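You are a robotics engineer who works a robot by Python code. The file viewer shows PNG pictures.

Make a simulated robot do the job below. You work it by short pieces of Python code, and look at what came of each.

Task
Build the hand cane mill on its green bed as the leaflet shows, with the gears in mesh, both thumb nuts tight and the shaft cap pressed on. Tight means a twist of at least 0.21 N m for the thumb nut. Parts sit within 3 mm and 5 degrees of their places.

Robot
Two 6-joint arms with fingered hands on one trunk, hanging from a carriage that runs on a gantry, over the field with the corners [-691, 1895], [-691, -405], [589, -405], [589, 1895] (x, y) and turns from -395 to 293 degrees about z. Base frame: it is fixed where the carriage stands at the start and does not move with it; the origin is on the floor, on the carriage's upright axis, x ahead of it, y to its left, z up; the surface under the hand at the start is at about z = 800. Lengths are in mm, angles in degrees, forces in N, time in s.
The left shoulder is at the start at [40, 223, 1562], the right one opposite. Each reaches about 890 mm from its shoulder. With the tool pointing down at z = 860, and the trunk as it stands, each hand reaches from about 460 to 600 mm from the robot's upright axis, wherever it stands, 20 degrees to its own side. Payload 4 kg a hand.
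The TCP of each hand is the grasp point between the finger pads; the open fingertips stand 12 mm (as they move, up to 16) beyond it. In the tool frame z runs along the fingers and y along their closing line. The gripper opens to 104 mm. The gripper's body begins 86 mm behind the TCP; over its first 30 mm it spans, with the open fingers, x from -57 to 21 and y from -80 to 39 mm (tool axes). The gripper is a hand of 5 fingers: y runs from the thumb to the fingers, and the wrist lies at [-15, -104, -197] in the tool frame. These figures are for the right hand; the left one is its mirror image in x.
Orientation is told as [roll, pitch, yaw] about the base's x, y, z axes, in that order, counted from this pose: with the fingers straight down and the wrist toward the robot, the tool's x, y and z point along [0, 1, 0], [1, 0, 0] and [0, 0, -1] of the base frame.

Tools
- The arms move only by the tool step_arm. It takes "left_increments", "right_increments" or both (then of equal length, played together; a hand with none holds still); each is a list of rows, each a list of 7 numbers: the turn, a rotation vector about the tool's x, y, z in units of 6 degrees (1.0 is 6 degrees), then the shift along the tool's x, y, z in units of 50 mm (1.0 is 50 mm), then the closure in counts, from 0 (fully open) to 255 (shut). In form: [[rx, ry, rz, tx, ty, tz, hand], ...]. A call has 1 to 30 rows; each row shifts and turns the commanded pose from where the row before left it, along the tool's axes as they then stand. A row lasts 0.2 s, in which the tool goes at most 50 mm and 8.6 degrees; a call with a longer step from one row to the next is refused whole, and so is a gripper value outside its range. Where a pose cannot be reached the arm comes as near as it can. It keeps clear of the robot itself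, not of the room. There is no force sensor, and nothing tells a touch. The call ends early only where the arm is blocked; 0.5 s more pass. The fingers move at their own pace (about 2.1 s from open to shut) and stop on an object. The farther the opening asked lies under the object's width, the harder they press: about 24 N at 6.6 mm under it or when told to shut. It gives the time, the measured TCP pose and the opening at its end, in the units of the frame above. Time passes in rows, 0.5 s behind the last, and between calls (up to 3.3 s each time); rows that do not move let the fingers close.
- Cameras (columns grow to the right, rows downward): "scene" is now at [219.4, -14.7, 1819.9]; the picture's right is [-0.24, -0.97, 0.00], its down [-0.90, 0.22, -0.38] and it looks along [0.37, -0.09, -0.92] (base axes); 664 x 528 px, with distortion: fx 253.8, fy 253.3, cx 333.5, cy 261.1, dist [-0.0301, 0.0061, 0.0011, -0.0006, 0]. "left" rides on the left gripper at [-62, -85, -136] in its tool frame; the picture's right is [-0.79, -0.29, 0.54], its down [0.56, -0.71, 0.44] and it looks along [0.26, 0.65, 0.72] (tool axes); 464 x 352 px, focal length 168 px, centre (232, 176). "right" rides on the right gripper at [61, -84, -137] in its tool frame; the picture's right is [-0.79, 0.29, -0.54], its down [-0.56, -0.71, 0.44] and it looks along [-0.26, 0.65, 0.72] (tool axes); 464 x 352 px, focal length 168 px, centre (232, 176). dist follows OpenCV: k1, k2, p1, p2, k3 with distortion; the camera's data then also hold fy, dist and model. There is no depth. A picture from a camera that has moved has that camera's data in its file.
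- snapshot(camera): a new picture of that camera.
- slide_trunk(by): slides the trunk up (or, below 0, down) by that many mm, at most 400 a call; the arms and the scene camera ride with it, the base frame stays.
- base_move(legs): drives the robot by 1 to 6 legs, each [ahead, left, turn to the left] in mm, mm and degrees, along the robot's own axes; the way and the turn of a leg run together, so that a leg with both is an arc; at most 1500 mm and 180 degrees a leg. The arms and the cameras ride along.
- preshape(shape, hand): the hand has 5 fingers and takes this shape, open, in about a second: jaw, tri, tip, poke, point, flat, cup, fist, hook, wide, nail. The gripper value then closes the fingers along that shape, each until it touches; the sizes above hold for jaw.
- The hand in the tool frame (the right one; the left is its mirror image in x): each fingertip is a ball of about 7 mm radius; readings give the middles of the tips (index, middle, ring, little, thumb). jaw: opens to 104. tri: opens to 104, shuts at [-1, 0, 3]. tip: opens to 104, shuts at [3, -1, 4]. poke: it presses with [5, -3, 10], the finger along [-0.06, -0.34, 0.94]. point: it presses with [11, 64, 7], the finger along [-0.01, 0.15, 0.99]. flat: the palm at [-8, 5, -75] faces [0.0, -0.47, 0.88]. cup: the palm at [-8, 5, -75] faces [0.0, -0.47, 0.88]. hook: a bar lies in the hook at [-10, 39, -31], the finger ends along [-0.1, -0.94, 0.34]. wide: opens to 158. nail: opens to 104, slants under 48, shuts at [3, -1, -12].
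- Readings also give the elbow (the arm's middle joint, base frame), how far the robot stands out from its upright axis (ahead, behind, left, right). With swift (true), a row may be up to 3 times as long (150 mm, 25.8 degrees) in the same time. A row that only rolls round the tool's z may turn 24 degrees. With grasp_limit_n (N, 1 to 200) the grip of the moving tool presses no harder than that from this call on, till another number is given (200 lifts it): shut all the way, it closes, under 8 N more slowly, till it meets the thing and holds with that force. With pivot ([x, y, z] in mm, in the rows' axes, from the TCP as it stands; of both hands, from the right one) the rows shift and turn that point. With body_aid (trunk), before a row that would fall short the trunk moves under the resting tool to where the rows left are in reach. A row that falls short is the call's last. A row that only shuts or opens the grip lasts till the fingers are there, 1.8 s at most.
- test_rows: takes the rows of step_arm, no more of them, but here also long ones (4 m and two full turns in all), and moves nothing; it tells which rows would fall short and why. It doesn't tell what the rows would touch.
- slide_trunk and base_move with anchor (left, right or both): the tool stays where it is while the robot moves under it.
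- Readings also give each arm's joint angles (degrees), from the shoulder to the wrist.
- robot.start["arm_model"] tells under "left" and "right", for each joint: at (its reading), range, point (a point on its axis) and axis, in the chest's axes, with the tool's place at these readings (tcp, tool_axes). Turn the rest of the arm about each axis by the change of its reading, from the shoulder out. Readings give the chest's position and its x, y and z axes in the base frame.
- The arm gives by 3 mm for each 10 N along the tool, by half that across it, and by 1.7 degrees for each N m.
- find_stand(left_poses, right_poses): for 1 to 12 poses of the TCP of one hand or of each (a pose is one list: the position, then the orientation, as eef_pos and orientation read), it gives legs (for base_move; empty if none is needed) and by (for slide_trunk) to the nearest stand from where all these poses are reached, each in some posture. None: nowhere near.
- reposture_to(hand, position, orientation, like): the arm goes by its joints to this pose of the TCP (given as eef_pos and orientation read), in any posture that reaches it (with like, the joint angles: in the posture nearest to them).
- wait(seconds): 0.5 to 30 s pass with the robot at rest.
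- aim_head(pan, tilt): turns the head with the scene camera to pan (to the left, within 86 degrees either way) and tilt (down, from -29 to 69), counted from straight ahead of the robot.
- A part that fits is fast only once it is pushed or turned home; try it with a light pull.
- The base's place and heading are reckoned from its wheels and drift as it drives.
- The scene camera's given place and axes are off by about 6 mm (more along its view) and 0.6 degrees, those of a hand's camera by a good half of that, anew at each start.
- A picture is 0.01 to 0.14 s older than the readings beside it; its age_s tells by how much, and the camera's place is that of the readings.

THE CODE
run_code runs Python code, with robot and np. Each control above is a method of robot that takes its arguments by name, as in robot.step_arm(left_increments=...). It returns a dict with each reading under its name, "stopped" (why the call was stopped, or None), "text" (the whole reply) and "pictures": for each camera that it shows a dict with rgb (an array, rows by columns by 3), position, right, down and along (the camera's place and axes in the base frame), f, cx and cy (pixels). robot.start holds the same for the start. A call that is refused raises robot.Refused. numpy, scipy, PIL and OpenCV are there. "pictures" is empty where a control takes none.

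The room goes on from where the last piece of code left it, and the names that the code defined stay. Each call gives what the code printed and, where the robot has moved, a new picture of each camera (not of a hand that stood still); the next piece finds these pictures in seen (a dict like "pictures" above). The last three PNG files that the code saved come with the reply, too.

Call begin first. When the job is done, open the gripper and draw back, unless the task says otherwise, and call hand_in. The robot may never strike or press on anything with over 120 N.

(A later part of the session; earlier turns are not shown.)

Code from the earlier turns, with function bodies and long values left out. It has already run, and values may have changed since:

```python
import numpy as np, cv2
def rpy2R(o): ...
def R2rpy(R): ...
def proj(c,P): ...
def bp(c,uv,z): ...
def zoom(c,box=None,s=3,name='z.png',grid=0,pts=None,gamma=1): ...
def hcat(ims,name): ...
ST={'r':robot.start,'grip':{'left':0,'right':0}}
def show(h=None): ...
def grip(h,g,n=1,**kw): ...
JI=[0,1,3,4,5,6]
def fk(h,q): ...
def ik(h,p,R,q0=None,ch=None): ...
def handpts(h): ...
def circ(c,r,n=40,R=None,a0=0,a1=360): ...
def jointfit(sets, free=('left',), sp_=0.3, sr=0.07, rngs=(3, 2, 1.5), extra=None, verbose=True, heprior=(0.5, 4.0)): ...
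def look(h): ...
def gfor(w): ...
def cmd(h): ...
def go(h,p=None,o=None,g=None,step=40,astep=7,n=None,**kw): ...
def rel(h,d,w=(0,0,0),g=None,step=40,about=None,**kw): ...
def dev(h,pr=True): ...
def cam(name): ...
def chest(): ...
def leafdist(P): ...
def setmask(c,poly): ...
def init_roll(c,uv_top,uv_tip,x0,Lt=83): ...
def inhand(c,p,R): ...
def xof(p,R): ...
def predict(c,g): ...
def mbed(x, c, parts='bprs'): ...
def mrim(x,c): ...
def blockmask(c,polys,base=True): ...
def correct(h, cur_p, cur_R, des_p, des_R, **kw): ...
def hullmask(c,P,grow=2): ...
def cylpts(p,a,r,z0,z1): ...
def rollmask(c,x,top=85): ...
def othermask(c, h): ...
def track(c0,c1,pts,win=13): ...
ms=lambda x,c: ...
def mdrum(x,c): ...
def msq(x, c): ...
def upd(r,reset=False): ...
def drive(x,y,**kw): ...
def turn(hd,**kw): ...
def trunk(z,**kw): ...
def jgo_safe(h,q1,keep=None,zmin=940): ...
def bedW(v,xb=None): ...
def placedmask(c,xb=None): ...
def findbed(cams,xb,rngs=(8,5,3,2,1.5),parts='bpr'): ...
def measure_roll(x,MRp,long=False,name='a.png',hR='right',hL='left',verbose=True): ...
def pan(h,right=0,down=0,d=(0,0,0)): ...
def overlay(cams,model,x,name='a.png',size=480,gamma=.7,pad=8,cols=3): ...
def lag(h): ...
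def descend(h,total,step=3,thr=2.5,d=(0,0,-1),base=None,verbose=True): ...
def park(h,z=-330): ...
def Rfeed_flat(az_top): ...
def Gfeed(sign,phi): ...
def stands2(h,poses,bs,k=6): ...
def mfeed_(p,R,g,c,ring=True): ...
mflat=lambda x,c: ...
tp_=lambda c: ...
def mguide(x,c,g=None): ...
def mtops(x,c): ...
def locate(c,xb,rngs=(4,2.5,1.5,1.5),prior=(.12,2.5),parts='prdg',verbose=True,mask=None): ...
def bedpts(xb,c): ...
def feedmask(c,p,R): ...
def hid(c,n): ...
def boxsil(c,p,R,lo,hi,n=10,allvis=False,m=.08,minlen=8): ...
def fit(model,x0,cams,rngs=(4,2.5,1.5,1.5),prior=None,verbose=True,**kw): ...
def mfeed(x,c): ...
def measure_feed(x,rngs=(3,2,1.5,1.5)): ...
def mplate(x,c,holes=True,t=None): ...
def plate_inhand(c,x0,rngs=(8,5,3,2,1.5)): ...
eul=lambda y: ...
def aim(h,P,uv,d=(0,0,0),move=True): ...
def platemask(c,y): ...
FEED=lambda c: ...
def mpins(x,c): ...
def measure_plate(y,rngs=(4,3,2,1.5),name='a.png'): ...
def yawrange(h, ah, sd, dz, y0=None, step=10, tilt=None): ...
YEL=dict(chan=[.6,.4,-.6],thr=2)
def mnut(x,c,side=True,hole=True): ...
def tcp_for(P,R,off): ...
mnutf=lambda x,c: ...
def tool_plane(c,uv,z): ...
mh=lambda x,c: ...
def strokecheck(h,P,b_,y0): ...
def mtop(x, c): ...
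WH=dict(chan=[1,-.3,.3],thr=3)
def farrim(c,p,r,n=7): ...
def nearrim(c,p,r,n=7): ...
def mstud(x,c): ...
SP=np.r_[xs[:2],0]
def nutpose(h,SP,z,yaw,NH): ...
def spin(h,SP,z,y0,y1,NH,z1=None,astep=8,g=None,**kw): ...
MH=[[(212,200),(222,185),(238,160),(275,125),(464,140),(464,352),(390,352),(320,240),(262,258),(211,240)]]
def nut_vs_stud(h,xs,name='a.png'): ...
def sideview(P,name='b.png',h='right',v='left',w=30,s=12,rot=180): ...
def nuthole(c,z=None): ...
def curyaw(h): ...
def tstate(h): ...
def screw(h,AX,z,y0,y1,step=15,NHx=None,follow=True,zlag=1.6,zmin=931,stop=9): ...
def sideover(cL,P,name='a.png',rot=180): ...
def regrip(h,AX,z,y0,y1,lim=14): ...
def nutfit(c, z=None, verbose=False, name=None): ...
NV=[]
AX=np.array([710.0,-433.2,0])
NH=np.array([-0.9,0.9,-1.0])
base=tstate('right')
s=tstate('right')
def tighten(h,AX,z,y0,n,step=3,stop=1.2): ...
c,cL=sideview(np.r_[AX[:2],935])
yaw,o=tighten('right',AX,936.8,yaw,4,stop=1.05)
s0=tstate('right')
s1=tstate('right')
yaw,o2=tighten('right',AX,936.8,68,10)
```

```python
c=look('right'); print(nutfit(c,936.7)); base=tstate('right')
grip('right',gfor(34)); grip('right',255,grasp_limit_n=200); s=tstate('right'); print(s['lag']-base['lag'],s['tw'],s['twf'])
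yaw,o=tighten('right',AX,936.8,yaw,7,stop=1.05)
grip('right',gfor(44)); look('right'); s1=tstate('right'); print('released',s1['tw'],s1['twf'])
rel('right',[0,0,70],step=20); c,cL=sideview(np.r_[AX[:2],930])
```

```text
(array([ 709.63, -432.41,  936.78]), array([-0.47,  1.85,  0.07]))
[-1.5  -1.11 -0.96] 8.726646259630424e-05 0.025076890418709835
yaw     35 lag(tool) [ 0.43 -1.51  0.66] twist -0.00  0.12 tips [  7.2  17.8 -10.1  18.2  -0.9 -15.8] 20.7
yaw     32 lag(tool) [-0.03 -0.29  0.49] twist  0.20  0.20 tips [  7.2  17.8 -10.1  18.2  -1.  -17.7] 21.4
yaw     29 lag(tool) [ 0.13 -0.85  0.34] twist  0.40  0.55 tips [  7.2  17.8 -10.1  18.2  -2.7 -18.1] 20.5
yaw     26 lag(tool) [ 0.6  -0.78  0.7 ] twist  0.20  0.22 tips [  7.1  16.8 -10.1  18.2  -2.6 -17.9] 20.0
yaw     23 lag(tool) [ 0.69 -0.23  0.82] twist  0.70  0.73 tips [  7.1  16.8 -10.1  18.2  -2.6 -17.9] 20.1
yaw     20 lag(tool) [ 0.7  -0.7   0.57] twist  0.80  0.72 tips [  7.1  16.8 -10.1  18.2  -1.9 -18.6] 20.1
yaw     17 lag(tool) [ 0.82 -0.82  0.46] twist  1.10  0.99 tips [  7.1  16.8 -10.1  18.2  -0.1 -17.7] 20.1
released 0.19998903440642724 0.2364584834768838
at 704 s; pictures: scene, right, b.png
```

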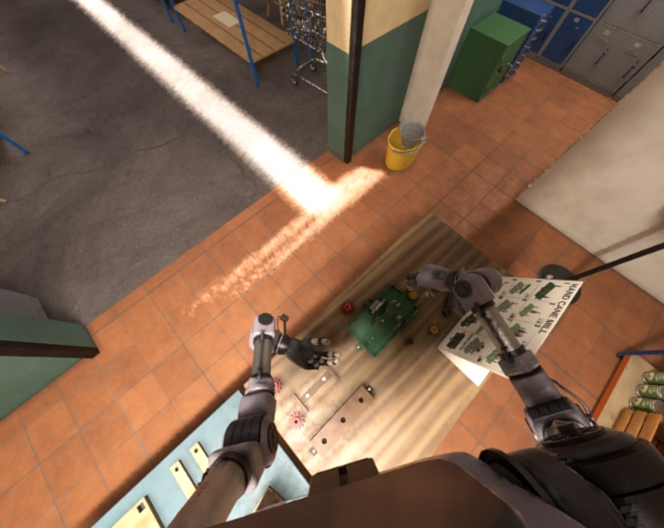

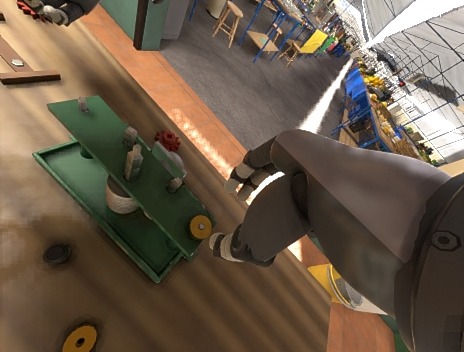

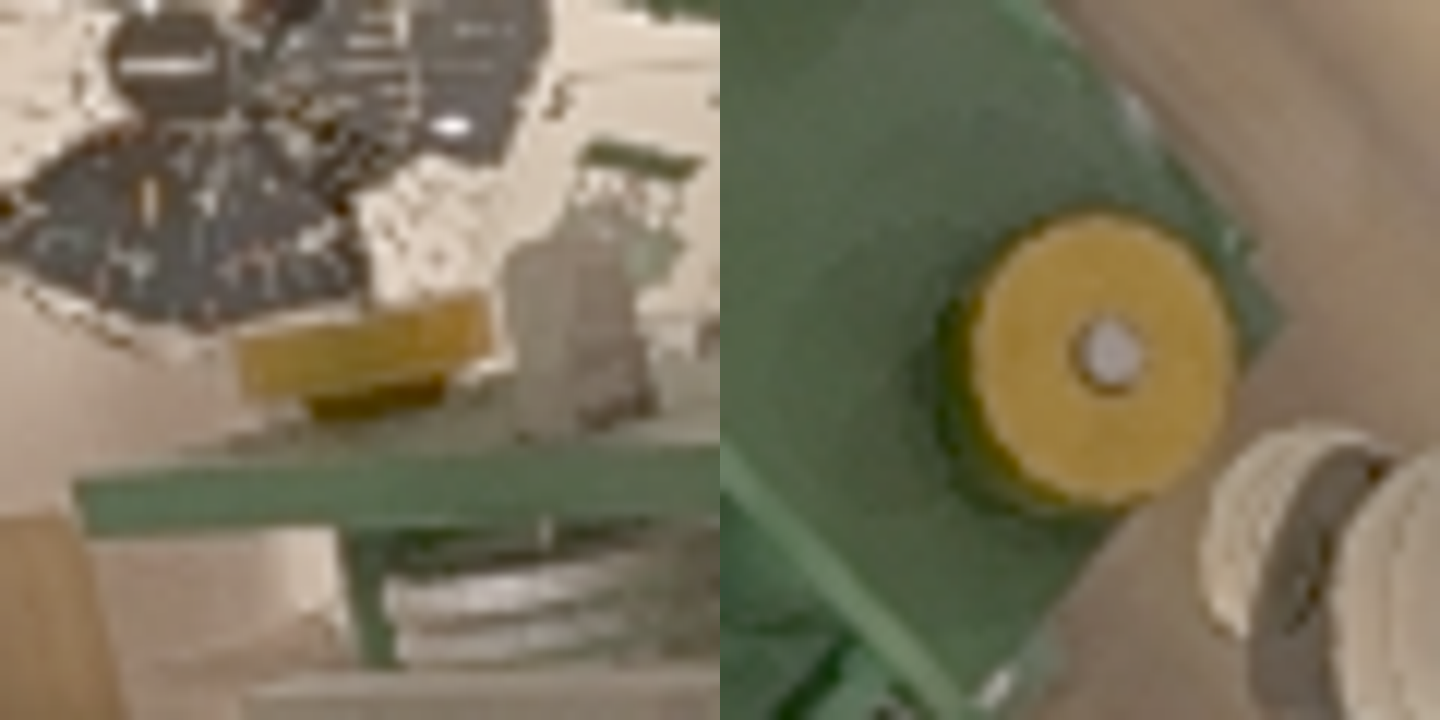

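```python
NUT1=np.array([709.2,-432.7,936.7]); 
NB=np.array([558.5,-436,817.8])
def posecheck(h,p,R,ch=None,q0=None):
    ch=ch or chest(); q,e=ik(h,p,R,q0,ch); c0,C0=ch; P,RR,pts=fk(h,q); pts=pts@C0.T+c0; H=handpts(h)@R.T+np.array(p); A=np.r_[pts[3]+np.linspace(0,1,6)[:,None]*(pts[5]-pts[3]),pts[6:7]]
    print(np.round(p),np.round(R2rpy(R)),'q',np.round(q[JI]),'e',round(e,1),'leaf hand/arm',round(leafdist(H).min()),round(leafdist(A).min()),'elbow',np.round(pts[3]))
    return q
for dz in(0,-60):
  c_,C_=chest(); ch=(c_+[0,0,dz],C_)
  for yw in(-70,-90,-110):
    q=None
    for z in(1000,900,816): q=posecheck('right',[558,-436,z],rpy2R([0,0,yw]),ch,q)
```

```text
[ 558 -436 1000] [  0.   0. -70.] q [-41.  24. 112. -18. -50.  69.] e 0.0 leaf hand/arm 62 181 elbow [ 256. -185. 1298.]
[ 558 -436  900] [  0.   0. -70.] q [-32.  16.  88. -27. -34.  72.] e 0.0 leaf hand/arm 12 131 elbow [ 308. -163. 1258.]
[ 558 -436  816] [  0.   0. -70.] q [-22.  13.  60. -51. -18.  95.] e 0.0 leaf hand/arm 6 89 elbow [ 361. -178. 1233.]
[ 558 -436 1000] [  0.   0. -90.] q [-36.  17. 111. -24. -64.  80.] e 0.0 leaf hand/arm 79 202 elbow [ 290. -159. 1269.]
[ 558 -436  900] [  0.   0. -90.] q [-29.  12.  88. -33. -48.  87.] e 0.0 leaf hand/arm 29 153 elbow [ 334. -150. 1244.]
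[ 558 -436  816] [  0.   0. -90.] q [-19.  10.  61. -47. -34. 103.] e 0.0 leaf hand/arm 13 111 elbow [ 384. -165. 1224.]
[ 558 -436 1000] [   0.    0. -110.] q [-30.  12. 109. -27. -78.  92.] e 0.0 leaf hand/arm 61 224 elbow [ 329. -150. 1246.]
[ 558 -436  900] [   0.    0. -110.] q [-24.   9.  86. -33. -62. 100.] e 0.0 leaf hand/arm 10 174 elbow [ 365. -147. 1231.]
[ 558 -436  816] [   0.    0. -110.] q [-15.   7.  60. -42. -48. 112.] e 0.0 leaf hand/arm 4 133 elbow [ 413. -164. 1217.]
[ 558 -436 1000] [  0.   0. -70.] q [-47.  33. 124. -14. -58.  75.] e 0.0 leaf hand/arm 62 181 elbow [ 227. -224. 1276.]
[ 558 -436  900] [  0.   0. -70.] q [-38.  20. 103. -21. -43.  68.] e 0.0 leaf hand/arm 12 131 elbow [ 276. -171. 1221.]
[ 558 -436  816] [  0.   0. -70.] q [-30.  15.  81. -31. -30.  75.] e 0.0 leaf hand/arm 6 89 elbow [ 322. -163. 1190.]
[ 558 -436 1000] [  0.   0. -90.] q [-39.  22. 124. -19. -74.  80.] e 0.0 leaf hand/arm 79 195 elbow [ 268. -182. 1227.]
[ 558 -436  900] [  0.   0. -90.] q [-33.  14. 103. -27. -57.  82.] e 0.0 leaf hand/arm 29 153 elbow [ 307. -152. 1199.]
[ 558 -436  816] [  0.   0. -90.] q [-26.  11.  81. -36. -44.  90.] e 0.0 leaf hand/arm 13 111 elbow [ 347. -152. 1178.]
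[ 558 -436 1000] [   0.    0. -110.] q [-31.  15. 121. -24. -88.  89.] e 0.0 leaf hand/arm 61 208 elbow [ 314. -164. 1194.]
[ 558 -436  900] [   0.    0. -110.] q [-28.  10. 100. -29. -71.  95.] e 0.0 leaf hand/arm 10 174 elbow [ 342. -146. 1180.]
[ 558 -436  816] [   0.    0. -110.] q [-22.   8.  79. -35. -58. 103.] e 0.0 leaf hand/arm 4 133 elbow [ 377. -150. 1167.]
at 704 s; pictures: none, as the robot has not moved
```

```python
R=rpy2R([0,0,-90])
go('right',[640,-436,1010],[0,0,-60],g=gfor(46)); go('right',[562,-436,990],R); go('right',[562,-436,900],R); c1=look('right')
MO=[[(245,208),(250,198),(232,196),(222,190),(232,165),(275,125),(464,140),(464,352),(390,352),(320,240),(262,266),(205,255),(205,232),(226,228),(238,220)]]
x=fit(mnutf,NB,[setmask(c1,MO)],rngs=(6,4,2,1.5),prior=[5,5,.5],**YEL); ih=inhand(c1,x,np.eye(3))[0]; print(ih)
rel('right',R@(ih-[-1,1,40]),step=20); c2=look('right')
x=fit(mnutf,x,[setmask(c2,MO)],rngs=(3,2,1.5),prior=[3,3,.5],**YEL); ih=inhand(c2,x,np.eye(3))[0]; print(ih)
overlay([c1,c2],mnutf,x,'a.png',size=500,gamma=.55); cL=cam('left'); u,v=proj(cL,[540,-436,870]); zoom(cL,(u-50,v-50,u+50,v+50),7,None,gamma=.6).rotate(180).save('b.png')
```

```text
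fit [ 556.14 -434.91  817.79] sd [0.16 0.18 0.45] n [46] med 0.07
[-3.92 -1.15 82.07]
fit [ 557.19 -436.18  817.92] sd [0.17 0.24 0.44] n [39] med 0.08
[-0.97  1.27 40.05]
at 712 s; pictures: scene, right, a.png, b.png
```

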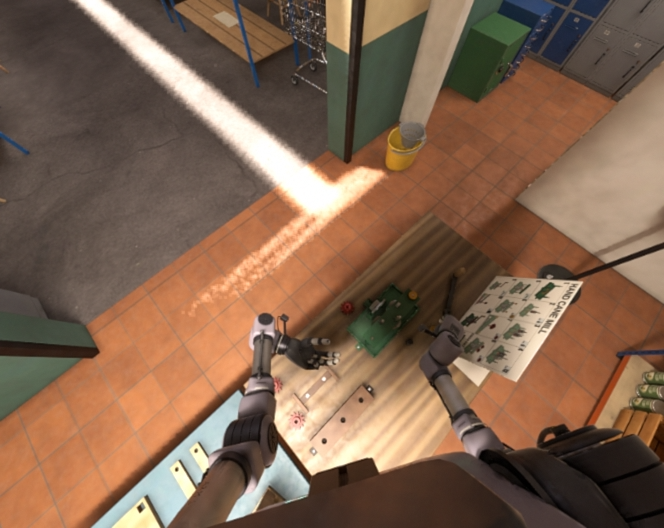

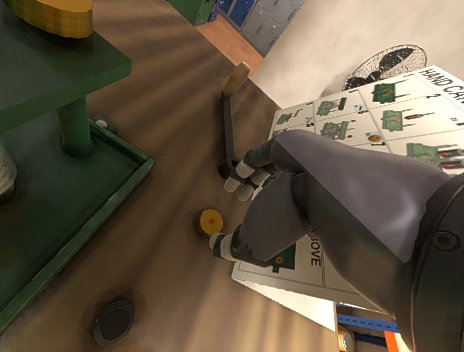

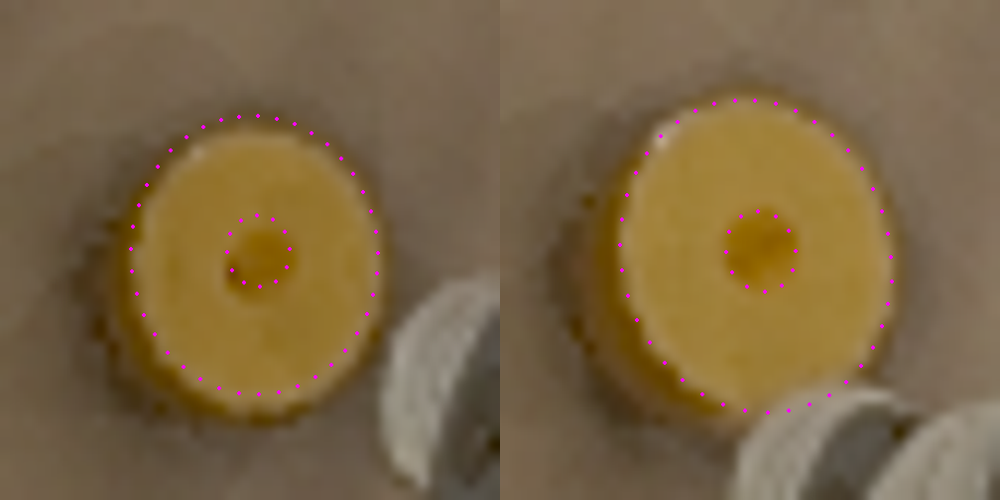

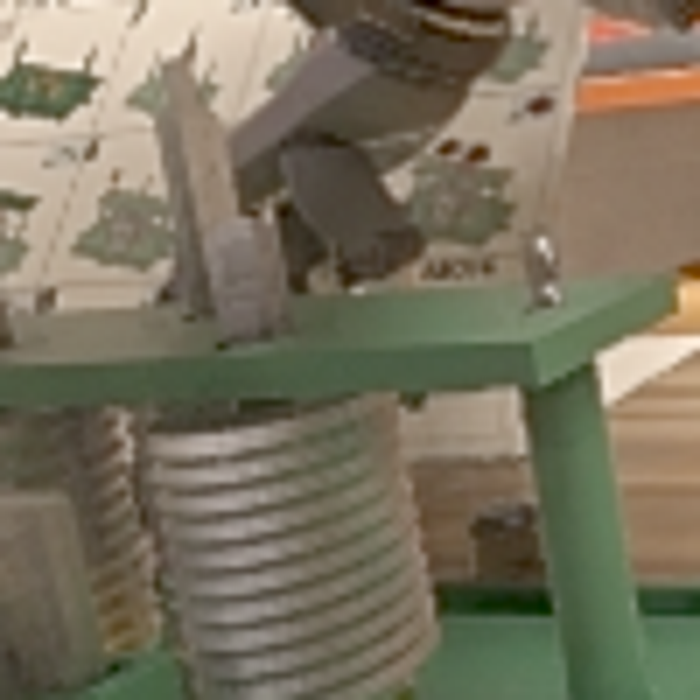

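```python
print('leaflet foot',bp(c2,(232,279),803),bp(c2,(236,250),803))
b=lag('right'); descend('right',28,7,2.2,base=b); c=look('right')
x=fit(mnutf,x,[setmask(c,MO)],rngs=(3,2,1.5),prior=[3,3,.3],**YEL); ih=inhand(c,x,np.eye(3))[0]; print(ih)
d=ih-[-1,1,-0.7]; rel('right',R@[d[0],d[1],0]); descend('right',d[2],4,2.2,base=b); c=look('right')
x=fit(mnutf,x,[setmask(c,MO)],rngs=(3,2,1.5),prior=[3,3,.3],**YEL); ih=inhand(c,x,np.eye(3))[0]; print(ih); dev('right')
overlay([c],lambda x,c:(np.r_[mnutf(x,c)[0],tp_(c)[[0,1,4]]],None),x,'a.png',size=700,gamma=.55)
```

```text
leaflet foot [ 500.45 -394.94  803.  ] [ 505.72 -426.86  803.  ]
descend (travel, held back) [(7, -0.7), (14, 0.4), (21, -0.9), (28, -0.4)] lateral [-0.32  1.26  0.  ] cmd [ 559.08 -433.85  829.93]
fit [ 557.4  -435.12  817.78] sd [0.13 0.19 0.28] n [43] med 0.12
[-0.16  1.56 11.24]
descend (travel, held back) [(4, -0.6), (8, 0.1), (np.float64(11.9), 0.0)] lateral [-0.72  0.69  0.  ] cmd [ 559.92 -434.41  817.98]
fit [ 557.5  -436.63  817.67] sd [0.14 0.19 0.28] n [35] med 0.13
[-0.85  0.96  0.4 ]
cmd [ 559.92 -434.41  817.98] meas-cmd [-1.32 -2.09  0.02] fk-cmd [-1.28 -0.37  0.02] rot [-0.  -0.   0.2] w 46.7
at 718 s; pictures: scene, right, a.png
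```

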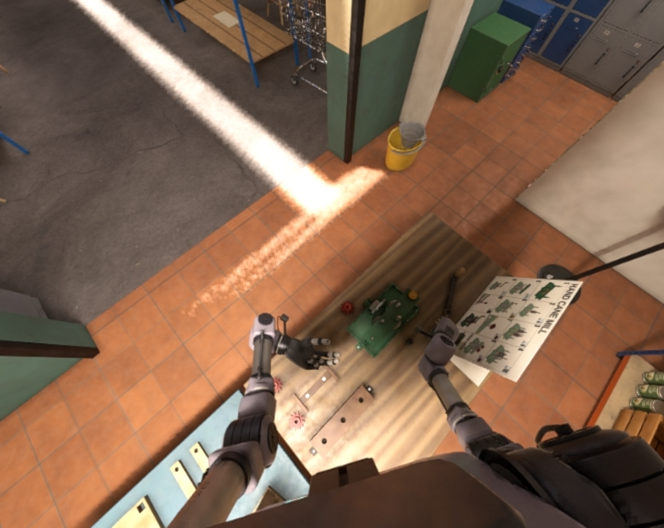

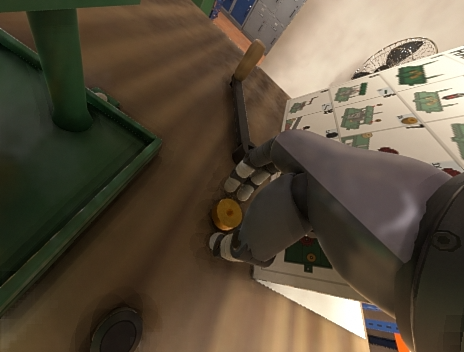

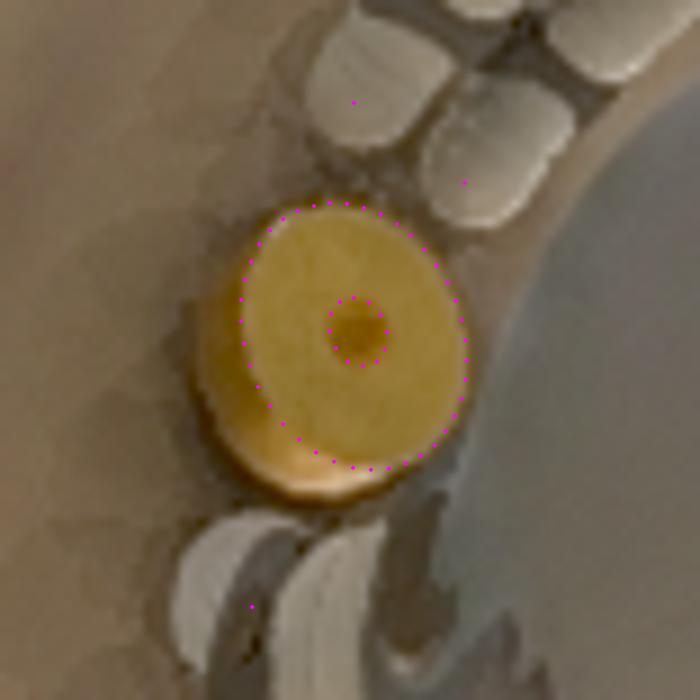

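```python
rel('right',[0,0,-1.3]); grip('right',gfor(36)); grip('right',255,grasp_limit_n=14); print(ST['r']['right_width'])
rel('right',[0,0,16],step=8); rel('right',[4,0,60],step=20); c=look('right'); print(nuthole(c))
go('right',[600,-433,1030],[0,0,-70],step=30); go('right',[707,-433,1030],[0,0,-60],step=30)
c_,_=chest(); drive(c_[0],c_[1]+215); show(); c=look('right'); print(nuthole(c))
```

```text
22.8
[-1.73  0.02  3.99]
left [774.9, 125.5, 988.7] [133.1, 53.7, 173.4] w 70.7 tri q [6.5, -6.7, 0.0, 56.3, 61.3, -108.6, 83.3] elb [747.1, 374.0, 1218.3]
right [705.5, -221.4, 1029.3] [-0.3, 0.2, -60.1] w 22.3 tri q [-18.6, 7.5, 0.0, 111.1, -14.7, -62.1, 38.0] elb [393.6, 59.0, 1221.1]
base [561.8, 269.1, -29.9] chest [562.4, 269.7, 1554.9] t 728.1
[-1.11 -0.93  3.87]
at 729 s; pictures: scene, right, left
```

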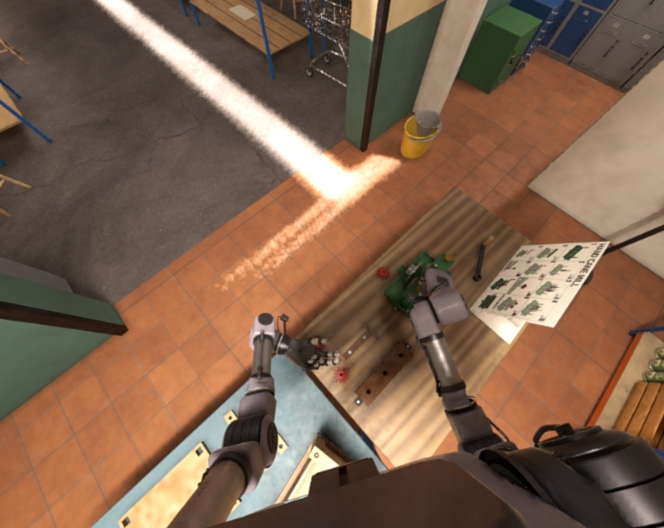

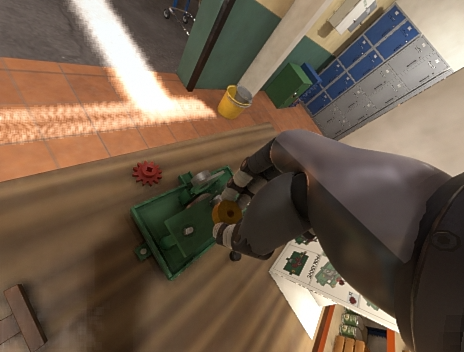

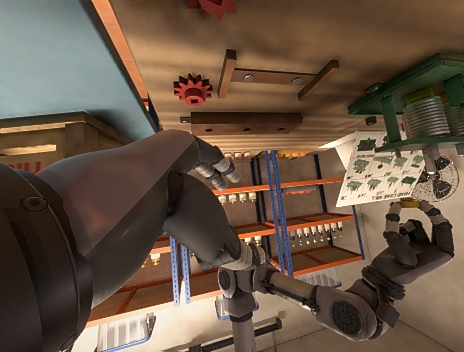

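```python
SP=np.array([708.3,-218.5,0]); NH=np.array([-1.2,-0.5,-1.0])
go('right',*nutpose('right',SP,985,-60,NH),step=20); V=[]; yaw=-60
for y1 in(-150,-80,0,90):
    spin('right',SP,985,yaw,y1,NH); yaw=y1; V.append(setmask(look('right'),MH))
_,X,CC=jointfit([dict(cams=V,items=[(mstud,np.r_[SP[:2],937.2,4.15,14.7],[4,4,3,.2,1],WH)])],free=(),sp_=0.7,rngs=(5,3,2,1.5,1.5))
xs=X[0][0]; print(xs); overlay(CC[0],mstud,xs,'a.png',size=400,gamma=.55,cols=4)
for c in V: print(c['tcp'][0]-c['cmd'][0],c['fk'][0]-c['cmd'][0],nuthole(c))
```

```text
med 0.08385678271696481
[[-0.01  0.   -0.    0.05  0.2  -0.08]
 [-0.01  0.   -0.    0.05  0.24  0.02]
 [ 0.01  0.01 -0.    0.29 -0.23  0.11]
 [-0.   -0.01  0.   -0.34  0.09 -0.12]]
[ 709.46 -216.66  938.19    4.14   15.05]
[ 0.51 -0.85  0.1 ] [ 0.21 -1.83  0.78] [-1.71 -1.26  4.07]
[ 1.03 -0.51  0.75] [ 0.45 -0.88  1.18] [-1.45 -1.38  3.93]
[0.95 0.09 0.57] [ 0.54 -0.97  1.28] [-1.39 -1.04  3.98]
[0.94 0.38 0.04] [ 0.54 -0.14  0.52] [-1.31 -0.81  4.07]
at 742 s; pictures: scene, right, a.png
```

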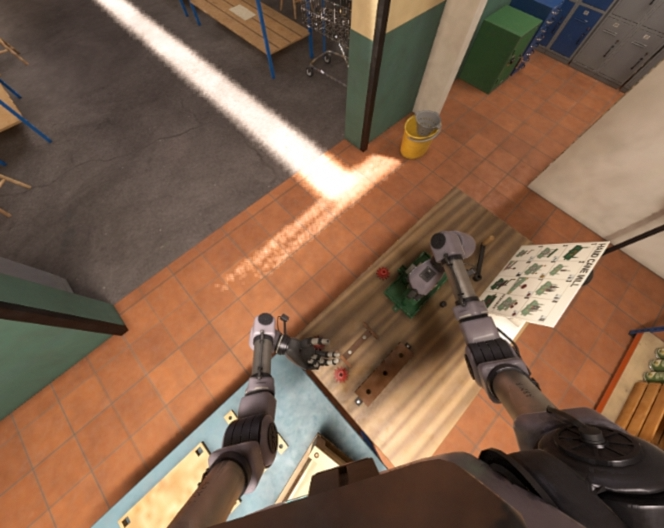

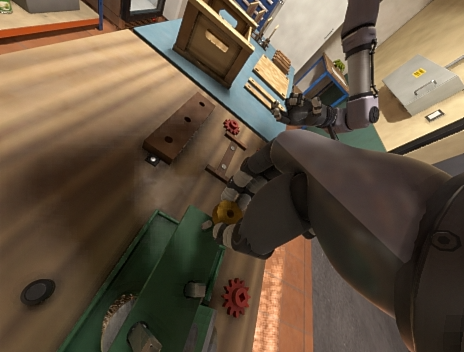

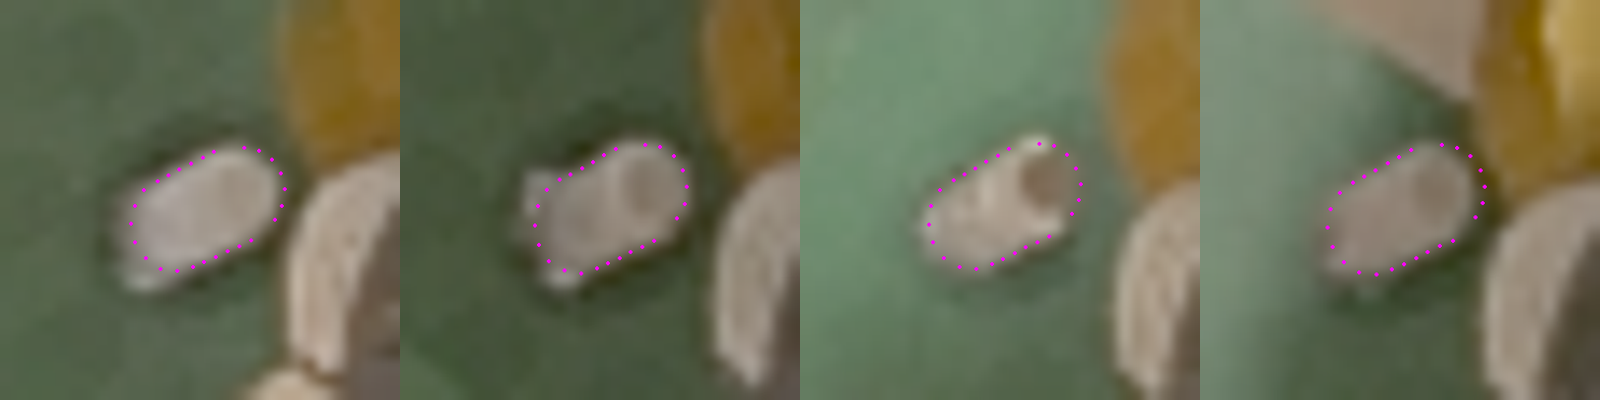

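```python
SP=np.r_[xs[:2],0]; NH=np.array([-1.4,-1.0,-1.0]); AX=SP-[0.7,-0.5,0]
ims=[]
for y1 in(-25,):
    spin('right',AX,975,yaw,y1,NH); yaw=y1; c=look('right'); cL=cam('left'); P=c['tcp'][0]+c['tcp'][1]@NH
    pts=np.r_[circ(P,15,24)[0],circ(P-[0,0,10],15,24)[0]]; u,v=proj(cL,P-[0,0,10]); ims.append(zoom(cL,(u-25,v-25,u+25,v+25),14,None,gamma=.55,pts=pts).rotate(180))
    u,v=proj(c,P); pts=np.r_[circ(P,15,32)[0],circ(P-[0,0,10],15,32)[0]]; ims.append(zoom(c,(u-25,v-25,u+25,v+25),14,None,gamma=.5,pts=pts))
hcat(ims,'b.png')
spin('right',AX,980,yaw,-85,NH); d1,_=nut_vs_stud('right',xs,'c.png')
spin('right',AX,980,-85,95,NH); yaw=95; d2,c=nut_vs_stud('right',xs)
```

```text
nut in hand [-1.6  -0.5   3.87] stud [ 708.18 -217.49] stud-nut [-0.72 -1.25] in tool [-0.83  1.18] nut top z 980.3
nut in hand [-1.34 -0.87  3.96] stud [ 709.14 -216.75] stud-nut [ 0.32 -0.96] in tool [-0.23 -0.99] nut top z 980.2
at 754 s; pictures: scene, right, b.png, c.png, a.png
```

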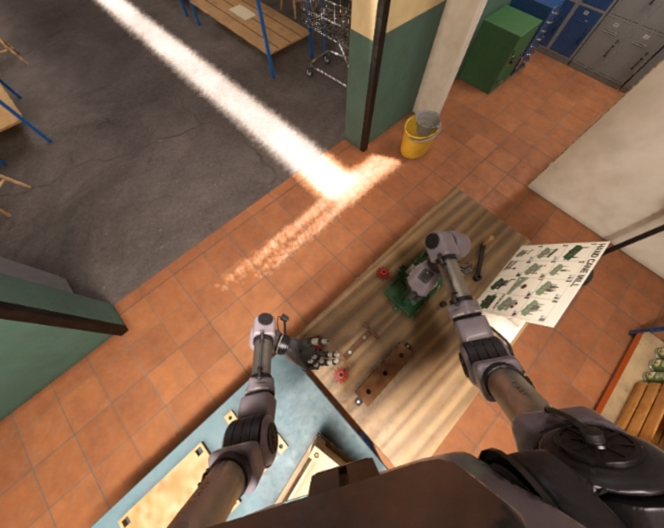

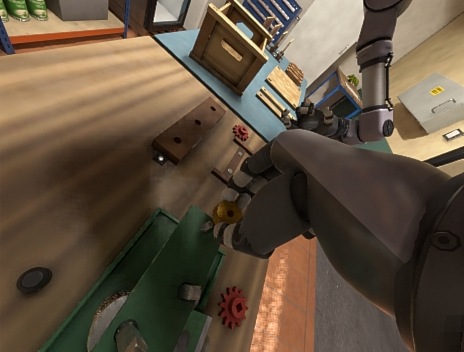

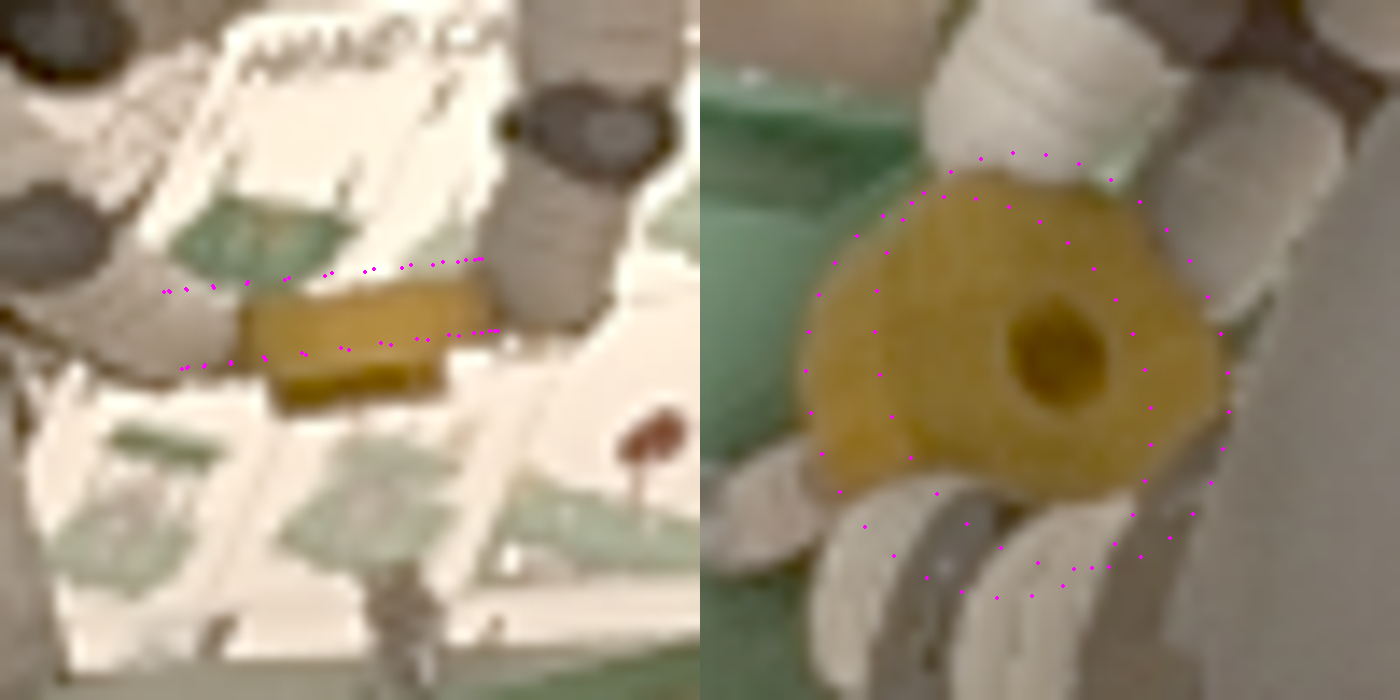

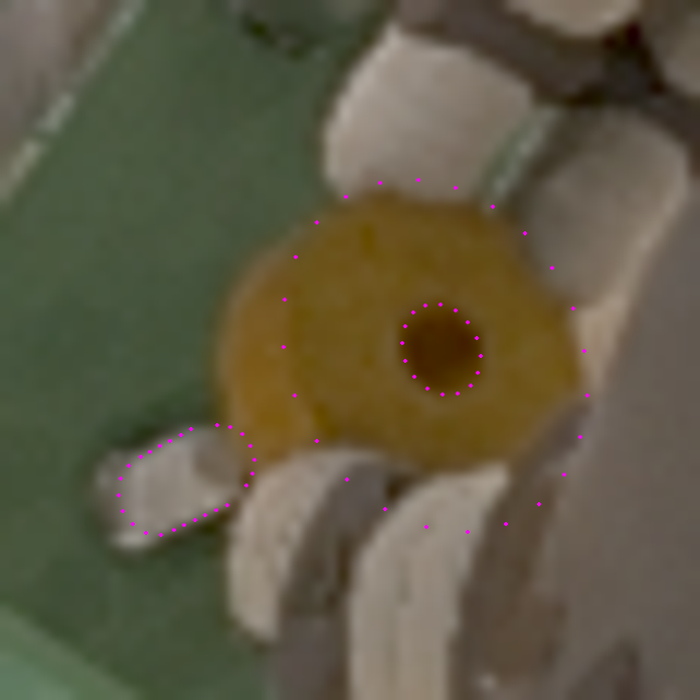

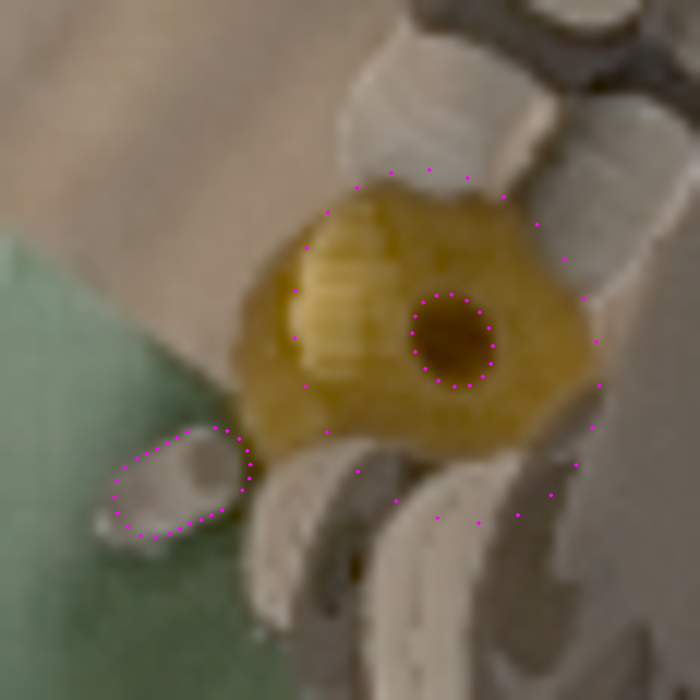

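```python
AX=AX+[-0.1,-1.0,0]
go('right',*nutpose('right',AX,979,95,NH)); d,c=nut_vs_stud('right',xs)
go('right',*nutpose('right',AX,961,95,NH),step=8); look('right'); b=lag('right'); print(b)
descend('right',26,1.5,1.6,base=b); c,cL=sideview(np.r_[AX[:2],935]); print(nuthole(c)); dev('right')
```

```text
nut in hand [-1.52 -1.    3.96] stud [ 709.65 -215.93] stud-nut [0.83 1.23] in tool [-0.94  1.14] nut top z 979.6
[ 0.07 -0.01  0.14]
descend (travel, held back) [(1.5, 0.7), (3.0, -0.0), (4.5, 0.0), (6.0, 0.5), (7.5, 0.7), (9.0, 0.1), (10.5, 0.4), (12.0, 0.7), (13.5, 0.9), (15.0, 0.6), (16.5, 0.7), (18.0, 1.2), (19.5, 0.3), (21.0, 1.5), (22.5, 2.6)] lateral [ 0.62 -0.63  0.  ] cmd [ 707.18 -216.28  937.5 ]
[-1.59 -0.37  3.86]
cmd [ 707.18 -216.28  937.5 ] meas-cmd [-0.18 -0.62  2.7 ] fk-cmd [ 0.13 -0.1   2.3 ] rot [-0.1  -0.01  0.2 ] w 20.6
at 765 s; pictures: scene, right, a.png, b.png
```

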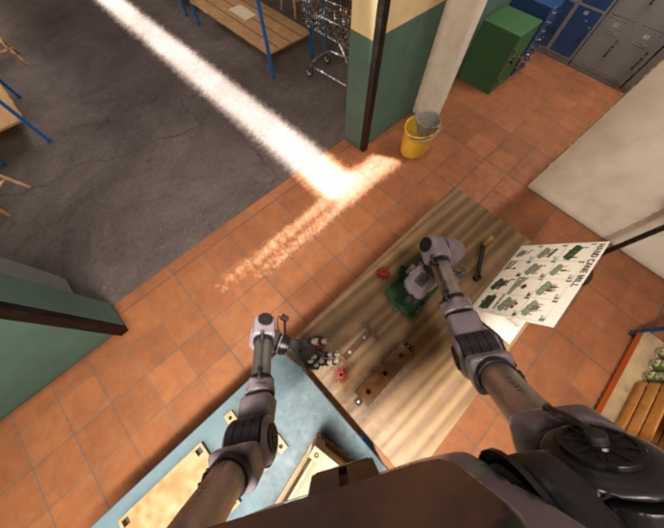

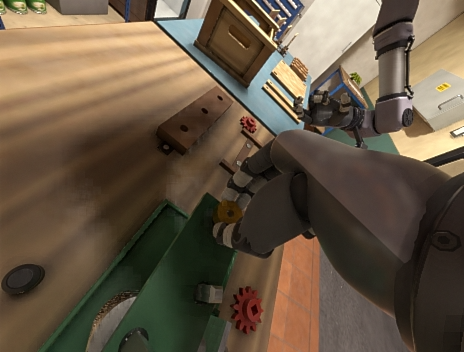

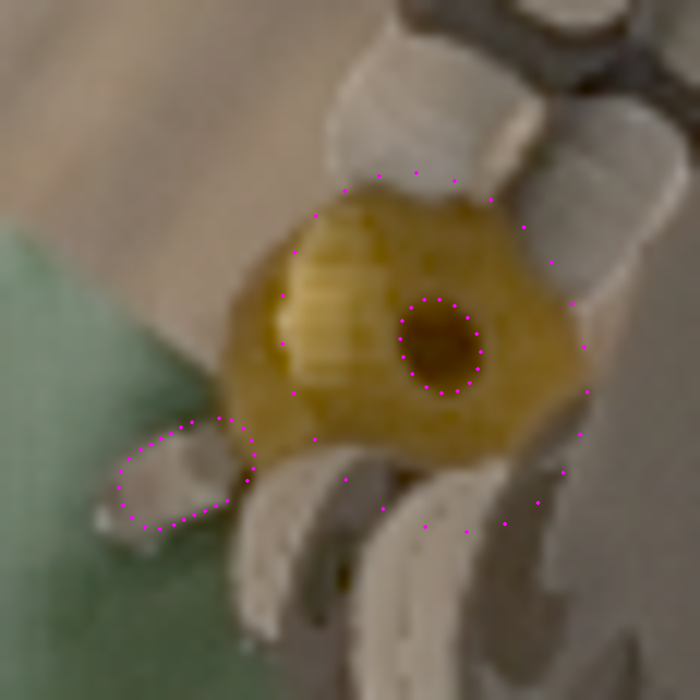

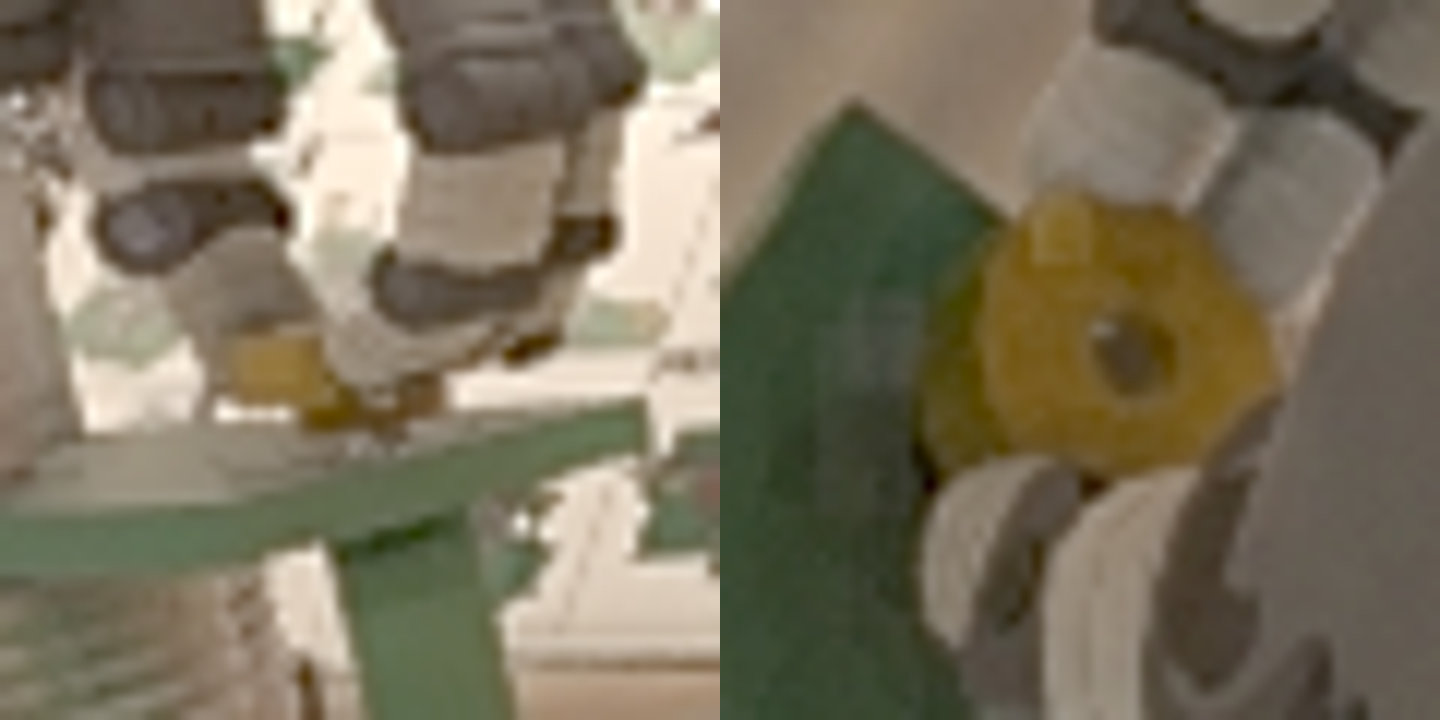

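```python
AX=AX+[0.3,0.3,0]
yaw,zc=screw('right',AX,939,95,-175,step=30,stop=.7,zlag=1.5)
for z in(940,941.5,943):
    go('right',*nutpose('right',AX,z,yaw,NH)); s=tstate('right'); print(z,round(s['z']+1,1),s['lag'])
go('right',*nutpose('right',AX,939,yaw,NH)); grip('right',gfor(42)); c,cL=sideview(np.r_[AX[:2],935]); print(nutfit(c),lag('right'))
```

```text
yaw     65 zc  939.0 z  940.2 lag [ 0.55 -0.62  2.25] twist  0.30  0.31 tips [  6.9  15.9 -10.5  16.6   0.1 -20.6] 20.6
yaw     35 zc  939.0 z  940.0 lag [0.21 0.34 1.96] twist  0.30  0.13 tips [  6.9  15.9 -10.5  16.6  -1.2 -20.5] 21.2
yaw      5 zc  939.0 z  939.9 lag [ 0.29 -0.37  1.9 ] twist  0.20  0.14 tips [  6.7  16.6 -10.5  16.6   0.3 -19.8] 22.2
yaw    -25 zc  939.0 z  939.6 lag [ 0.14 -0.15  1.64] twist -0.10 -0.05 tips [  7.1  16.  -10.5  16.6  -0.8 -20.6] 20.9
yaw    -55 zc  939.0 z  939.5 lag [ 1.03 -0.22  1.54] twist  0.10  0.08 tips [  6.7  16.5 -10.5  16.6   0.2 -20.6] 22.1
yaw    -85 zc  939.0 z  939.3 lag [ 0.57 -0.65  1.25] twist -0.20 -0.10 tips [  6.7  16.5 -10.5  16.6   0.2 -20.6] 21.9
yaw   -115 zc  938.8 z  938.7 lag [ 0.44 -0.28  0.97] twist  0.00 -0.06 tips [  6.7  16.5 -10.6  15.6   0.2 -20.6] 22.0
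yaw   -145 zc  938.2 z  938.9 lag [ 0.25 -0.97  1.75] twist  0.00 -0.04 tips [  7.1  15.8 -10.   17.1  -1.2 -19.9] 21.4
yaw   -175 zc  938.2 z  938.3 lag [-0.04 -0.24  1.12] twist -0.10 -0.06 tips [  6.2  16.2 -10.   17.1  -0.3 -20.1] 22.3
940 940.1 [-0.25 -0.47  0.09]
941.5 940.4 [-0.09 -0.26 -1.08]
943 941.1 [ 0.3  -0.1  -1.94]
(array([ 708.57, -216.51,  939.68]), array([-1.43, -0.74, -0.31])) [-0.21 -0.33  1.25]
at 782 s; pictures: scene, right, b.png
```

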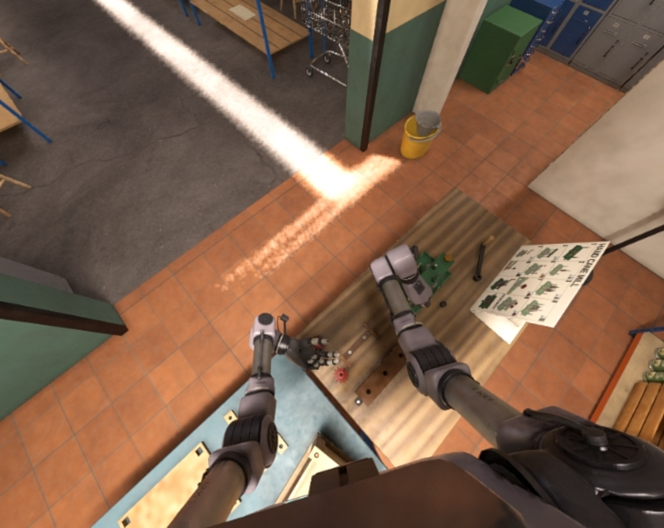

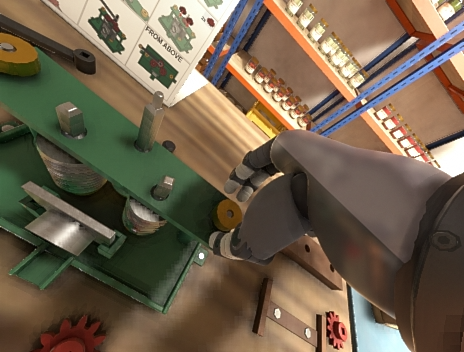

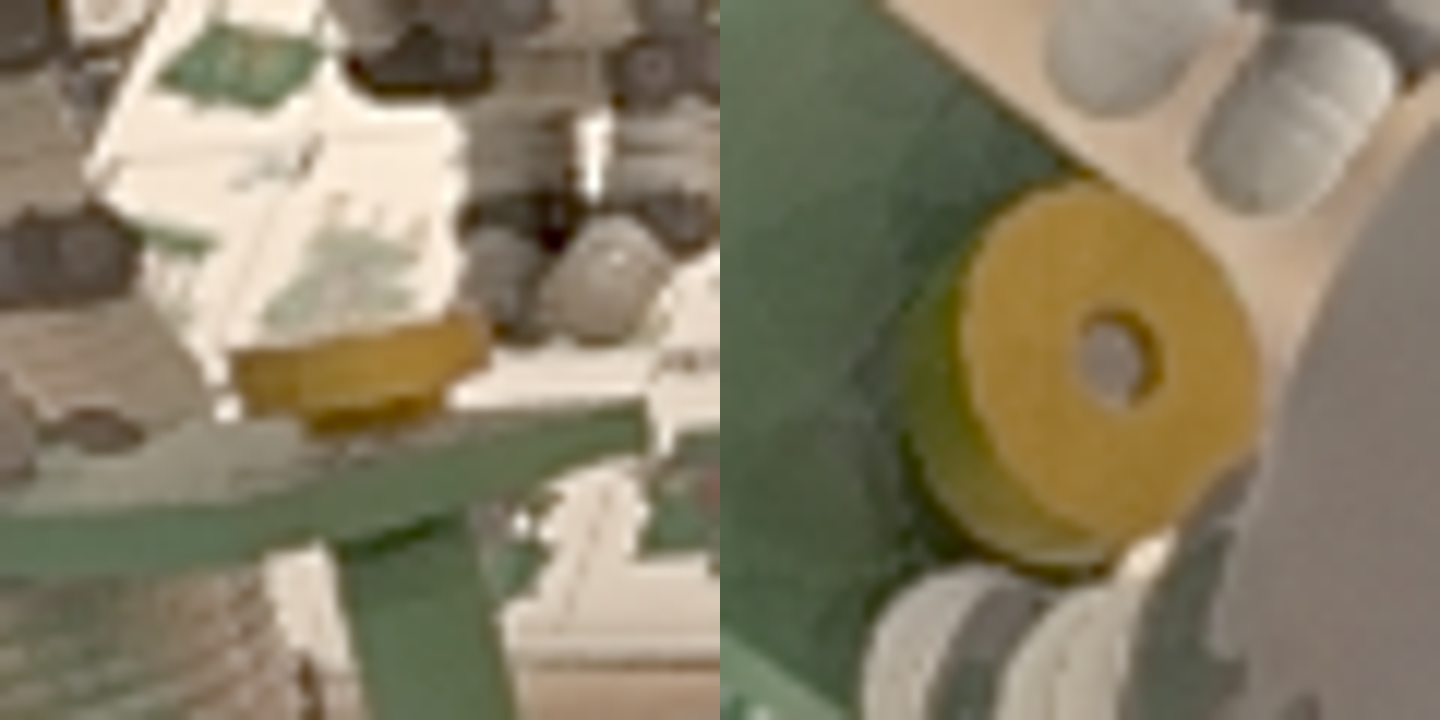

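```python
NH=np.array([-1.0,0.2,-1.0])
for z in(938.6,937.7):
    regrip('right',AX,z+.3,yaw,95)
    yaw,zc=screw('right',AX,z,95,-175,step=30,stop=.6,zlag=0.8)
    if yaw>-175: break
c,cL=sideview(np.r_[AX[:2],935])
```

```text
hole before grip [-1.12  0.08  4.21] lag [ 0.24 -0.54  1.3 ]
lag after grip [ 0.5  -0.58  1.  ] 23.4
yaw     65 zc  938.6 z  938.5 lag [ 0.22 -0.79  0.89] twist  0.00 -0.14 tips [  5.9  19.  -10.1  17.3  -0.7 -19.1] 23.1
yaw     35 zc  938.6 z  938.3 lag [ 0.14 -0.41  0.7 ] twist  0.10  0.07 tips [  6.3  17.9 -10.1  17.3   0.3 -19.4] 21.8
yaw      5 zc  938.5 z  938.3 lag [ 0.3  -0.01  0.84] twist -0.10 -0.07 tips [  6.3  17.9 -10.1  17.3  -1.  -19. ] 21.8
yaw    -25 zc  938.5 z  938.4 lag [ 0.61 -0.41  0.93] twist  0.00  0.09 tips [  6.3  17.9 -10.1  17.3  -1.  -19. ] 21.7
yaw    -55 zc  938.5 z  937.9 lag [ 0.39 -0.13  0.45] twist  0.20  0.15 tips [  6.3  17.9 -10.1  17.3  -0.6 -18.6] 21.7
yaw    -85 zc  938.1 z  938.2 lag [ 1.2  -0.14  1.05] twist  0.10  0.15 tips [  6.3  17.9 -10.1  17.3  -0.7 -19. ] 21.7
yaw   -115 zc  938.1 z  937.8 lag [0.03 0.24 0.65] twist  0.10  0.05 tips [  7.6  19.1 -10.1  17.3   0.5 -18.8] 21.7
yaw   -145 zc  938.0 z  938.5 lag [ 0.64 -0.19  1.55] twist -0.30 -0.21 tips [  7.1  17.8 -10.1  17.3  -0.5 -19.5] 21.7
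yaw   -175 zc  938.0 z  938.0 lag [-0.05 -0.    0.97] twist  0.10  0.04 tips [  6.5  18.5 -10.1  17.3  -0.5 -19.5] 21.5
hole before grip [-0.69  0.4   2.87] lag [1.37 0.14 0.2 ]
lag after grip [ 1.25 -0.89  0.77] 20.6
yaw     65 zc  937.7 z  937.3 lag [ 1.09 -0.91  0.64] twist -0.20 -0.11 tips [  7.1  17.   -9.9  17.4   0.  -20.2] 20.9
yaw     35 zc  937.5 z  937.3 lag [ 1.24 -0.8   0.73] twist -0.00 -0.14 tips [  7.1  17.   -9.9  17.4   0.  -20.2] 20.8
yaw      5 zc  937.5 z  936.9 lag [ 1.31 -1.18  0.41] twist -0.20 -0.09 tips [  7.1  17.   -9.9  17.4   0.  -20.2] 21.4
yaw    -25 zc  937.1 z  937.5 lag [ 1.92 -1.07  1.43] twist -0.10 -0.06 tips [  7.   16.3  -9.7  16.1   0.1 -20.9] 19.4
yaw    -55 zc  937.1 z  937.0 lag [ 1.89 -1.15  0.97] twist -0.10 -0.04 tips [  7.   16.3  -9.7  16.1  -1.4 -21.7] 19.4
yaw    -85 zc  937.1 z  936.7 lag [ 1.19 -1.24  0.72] twist  0.20  0.17 tips [  7.   16.3 -10.8  17.2   0.8 -20.1] 20.5
yaw   -115 zc  937.0 z  936.5 lag [ 0.85 -0.39  0.52] twist  0.30  0.30 tips [  7.2  17.3 -10.8  17.2  -0.3 -19.9] 20.1
yaw   -145 zc  936.7 z  936.8 lag [ 1.09 -0.13  1.07] twist  0.10  0.13 tips [  7.2  17.3 -10.8  17.2   0.7 -18.6] 20.8
yaw   -175 zc  936.7 z  936.6 lag [ 1.33 -0.3   0.92] twist  0.20  0.15 tips [  7.2  17.3 -10.   18.5   0.7 -18.6] 20.8
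at 836 s; pictures: scene, right, b.png
```

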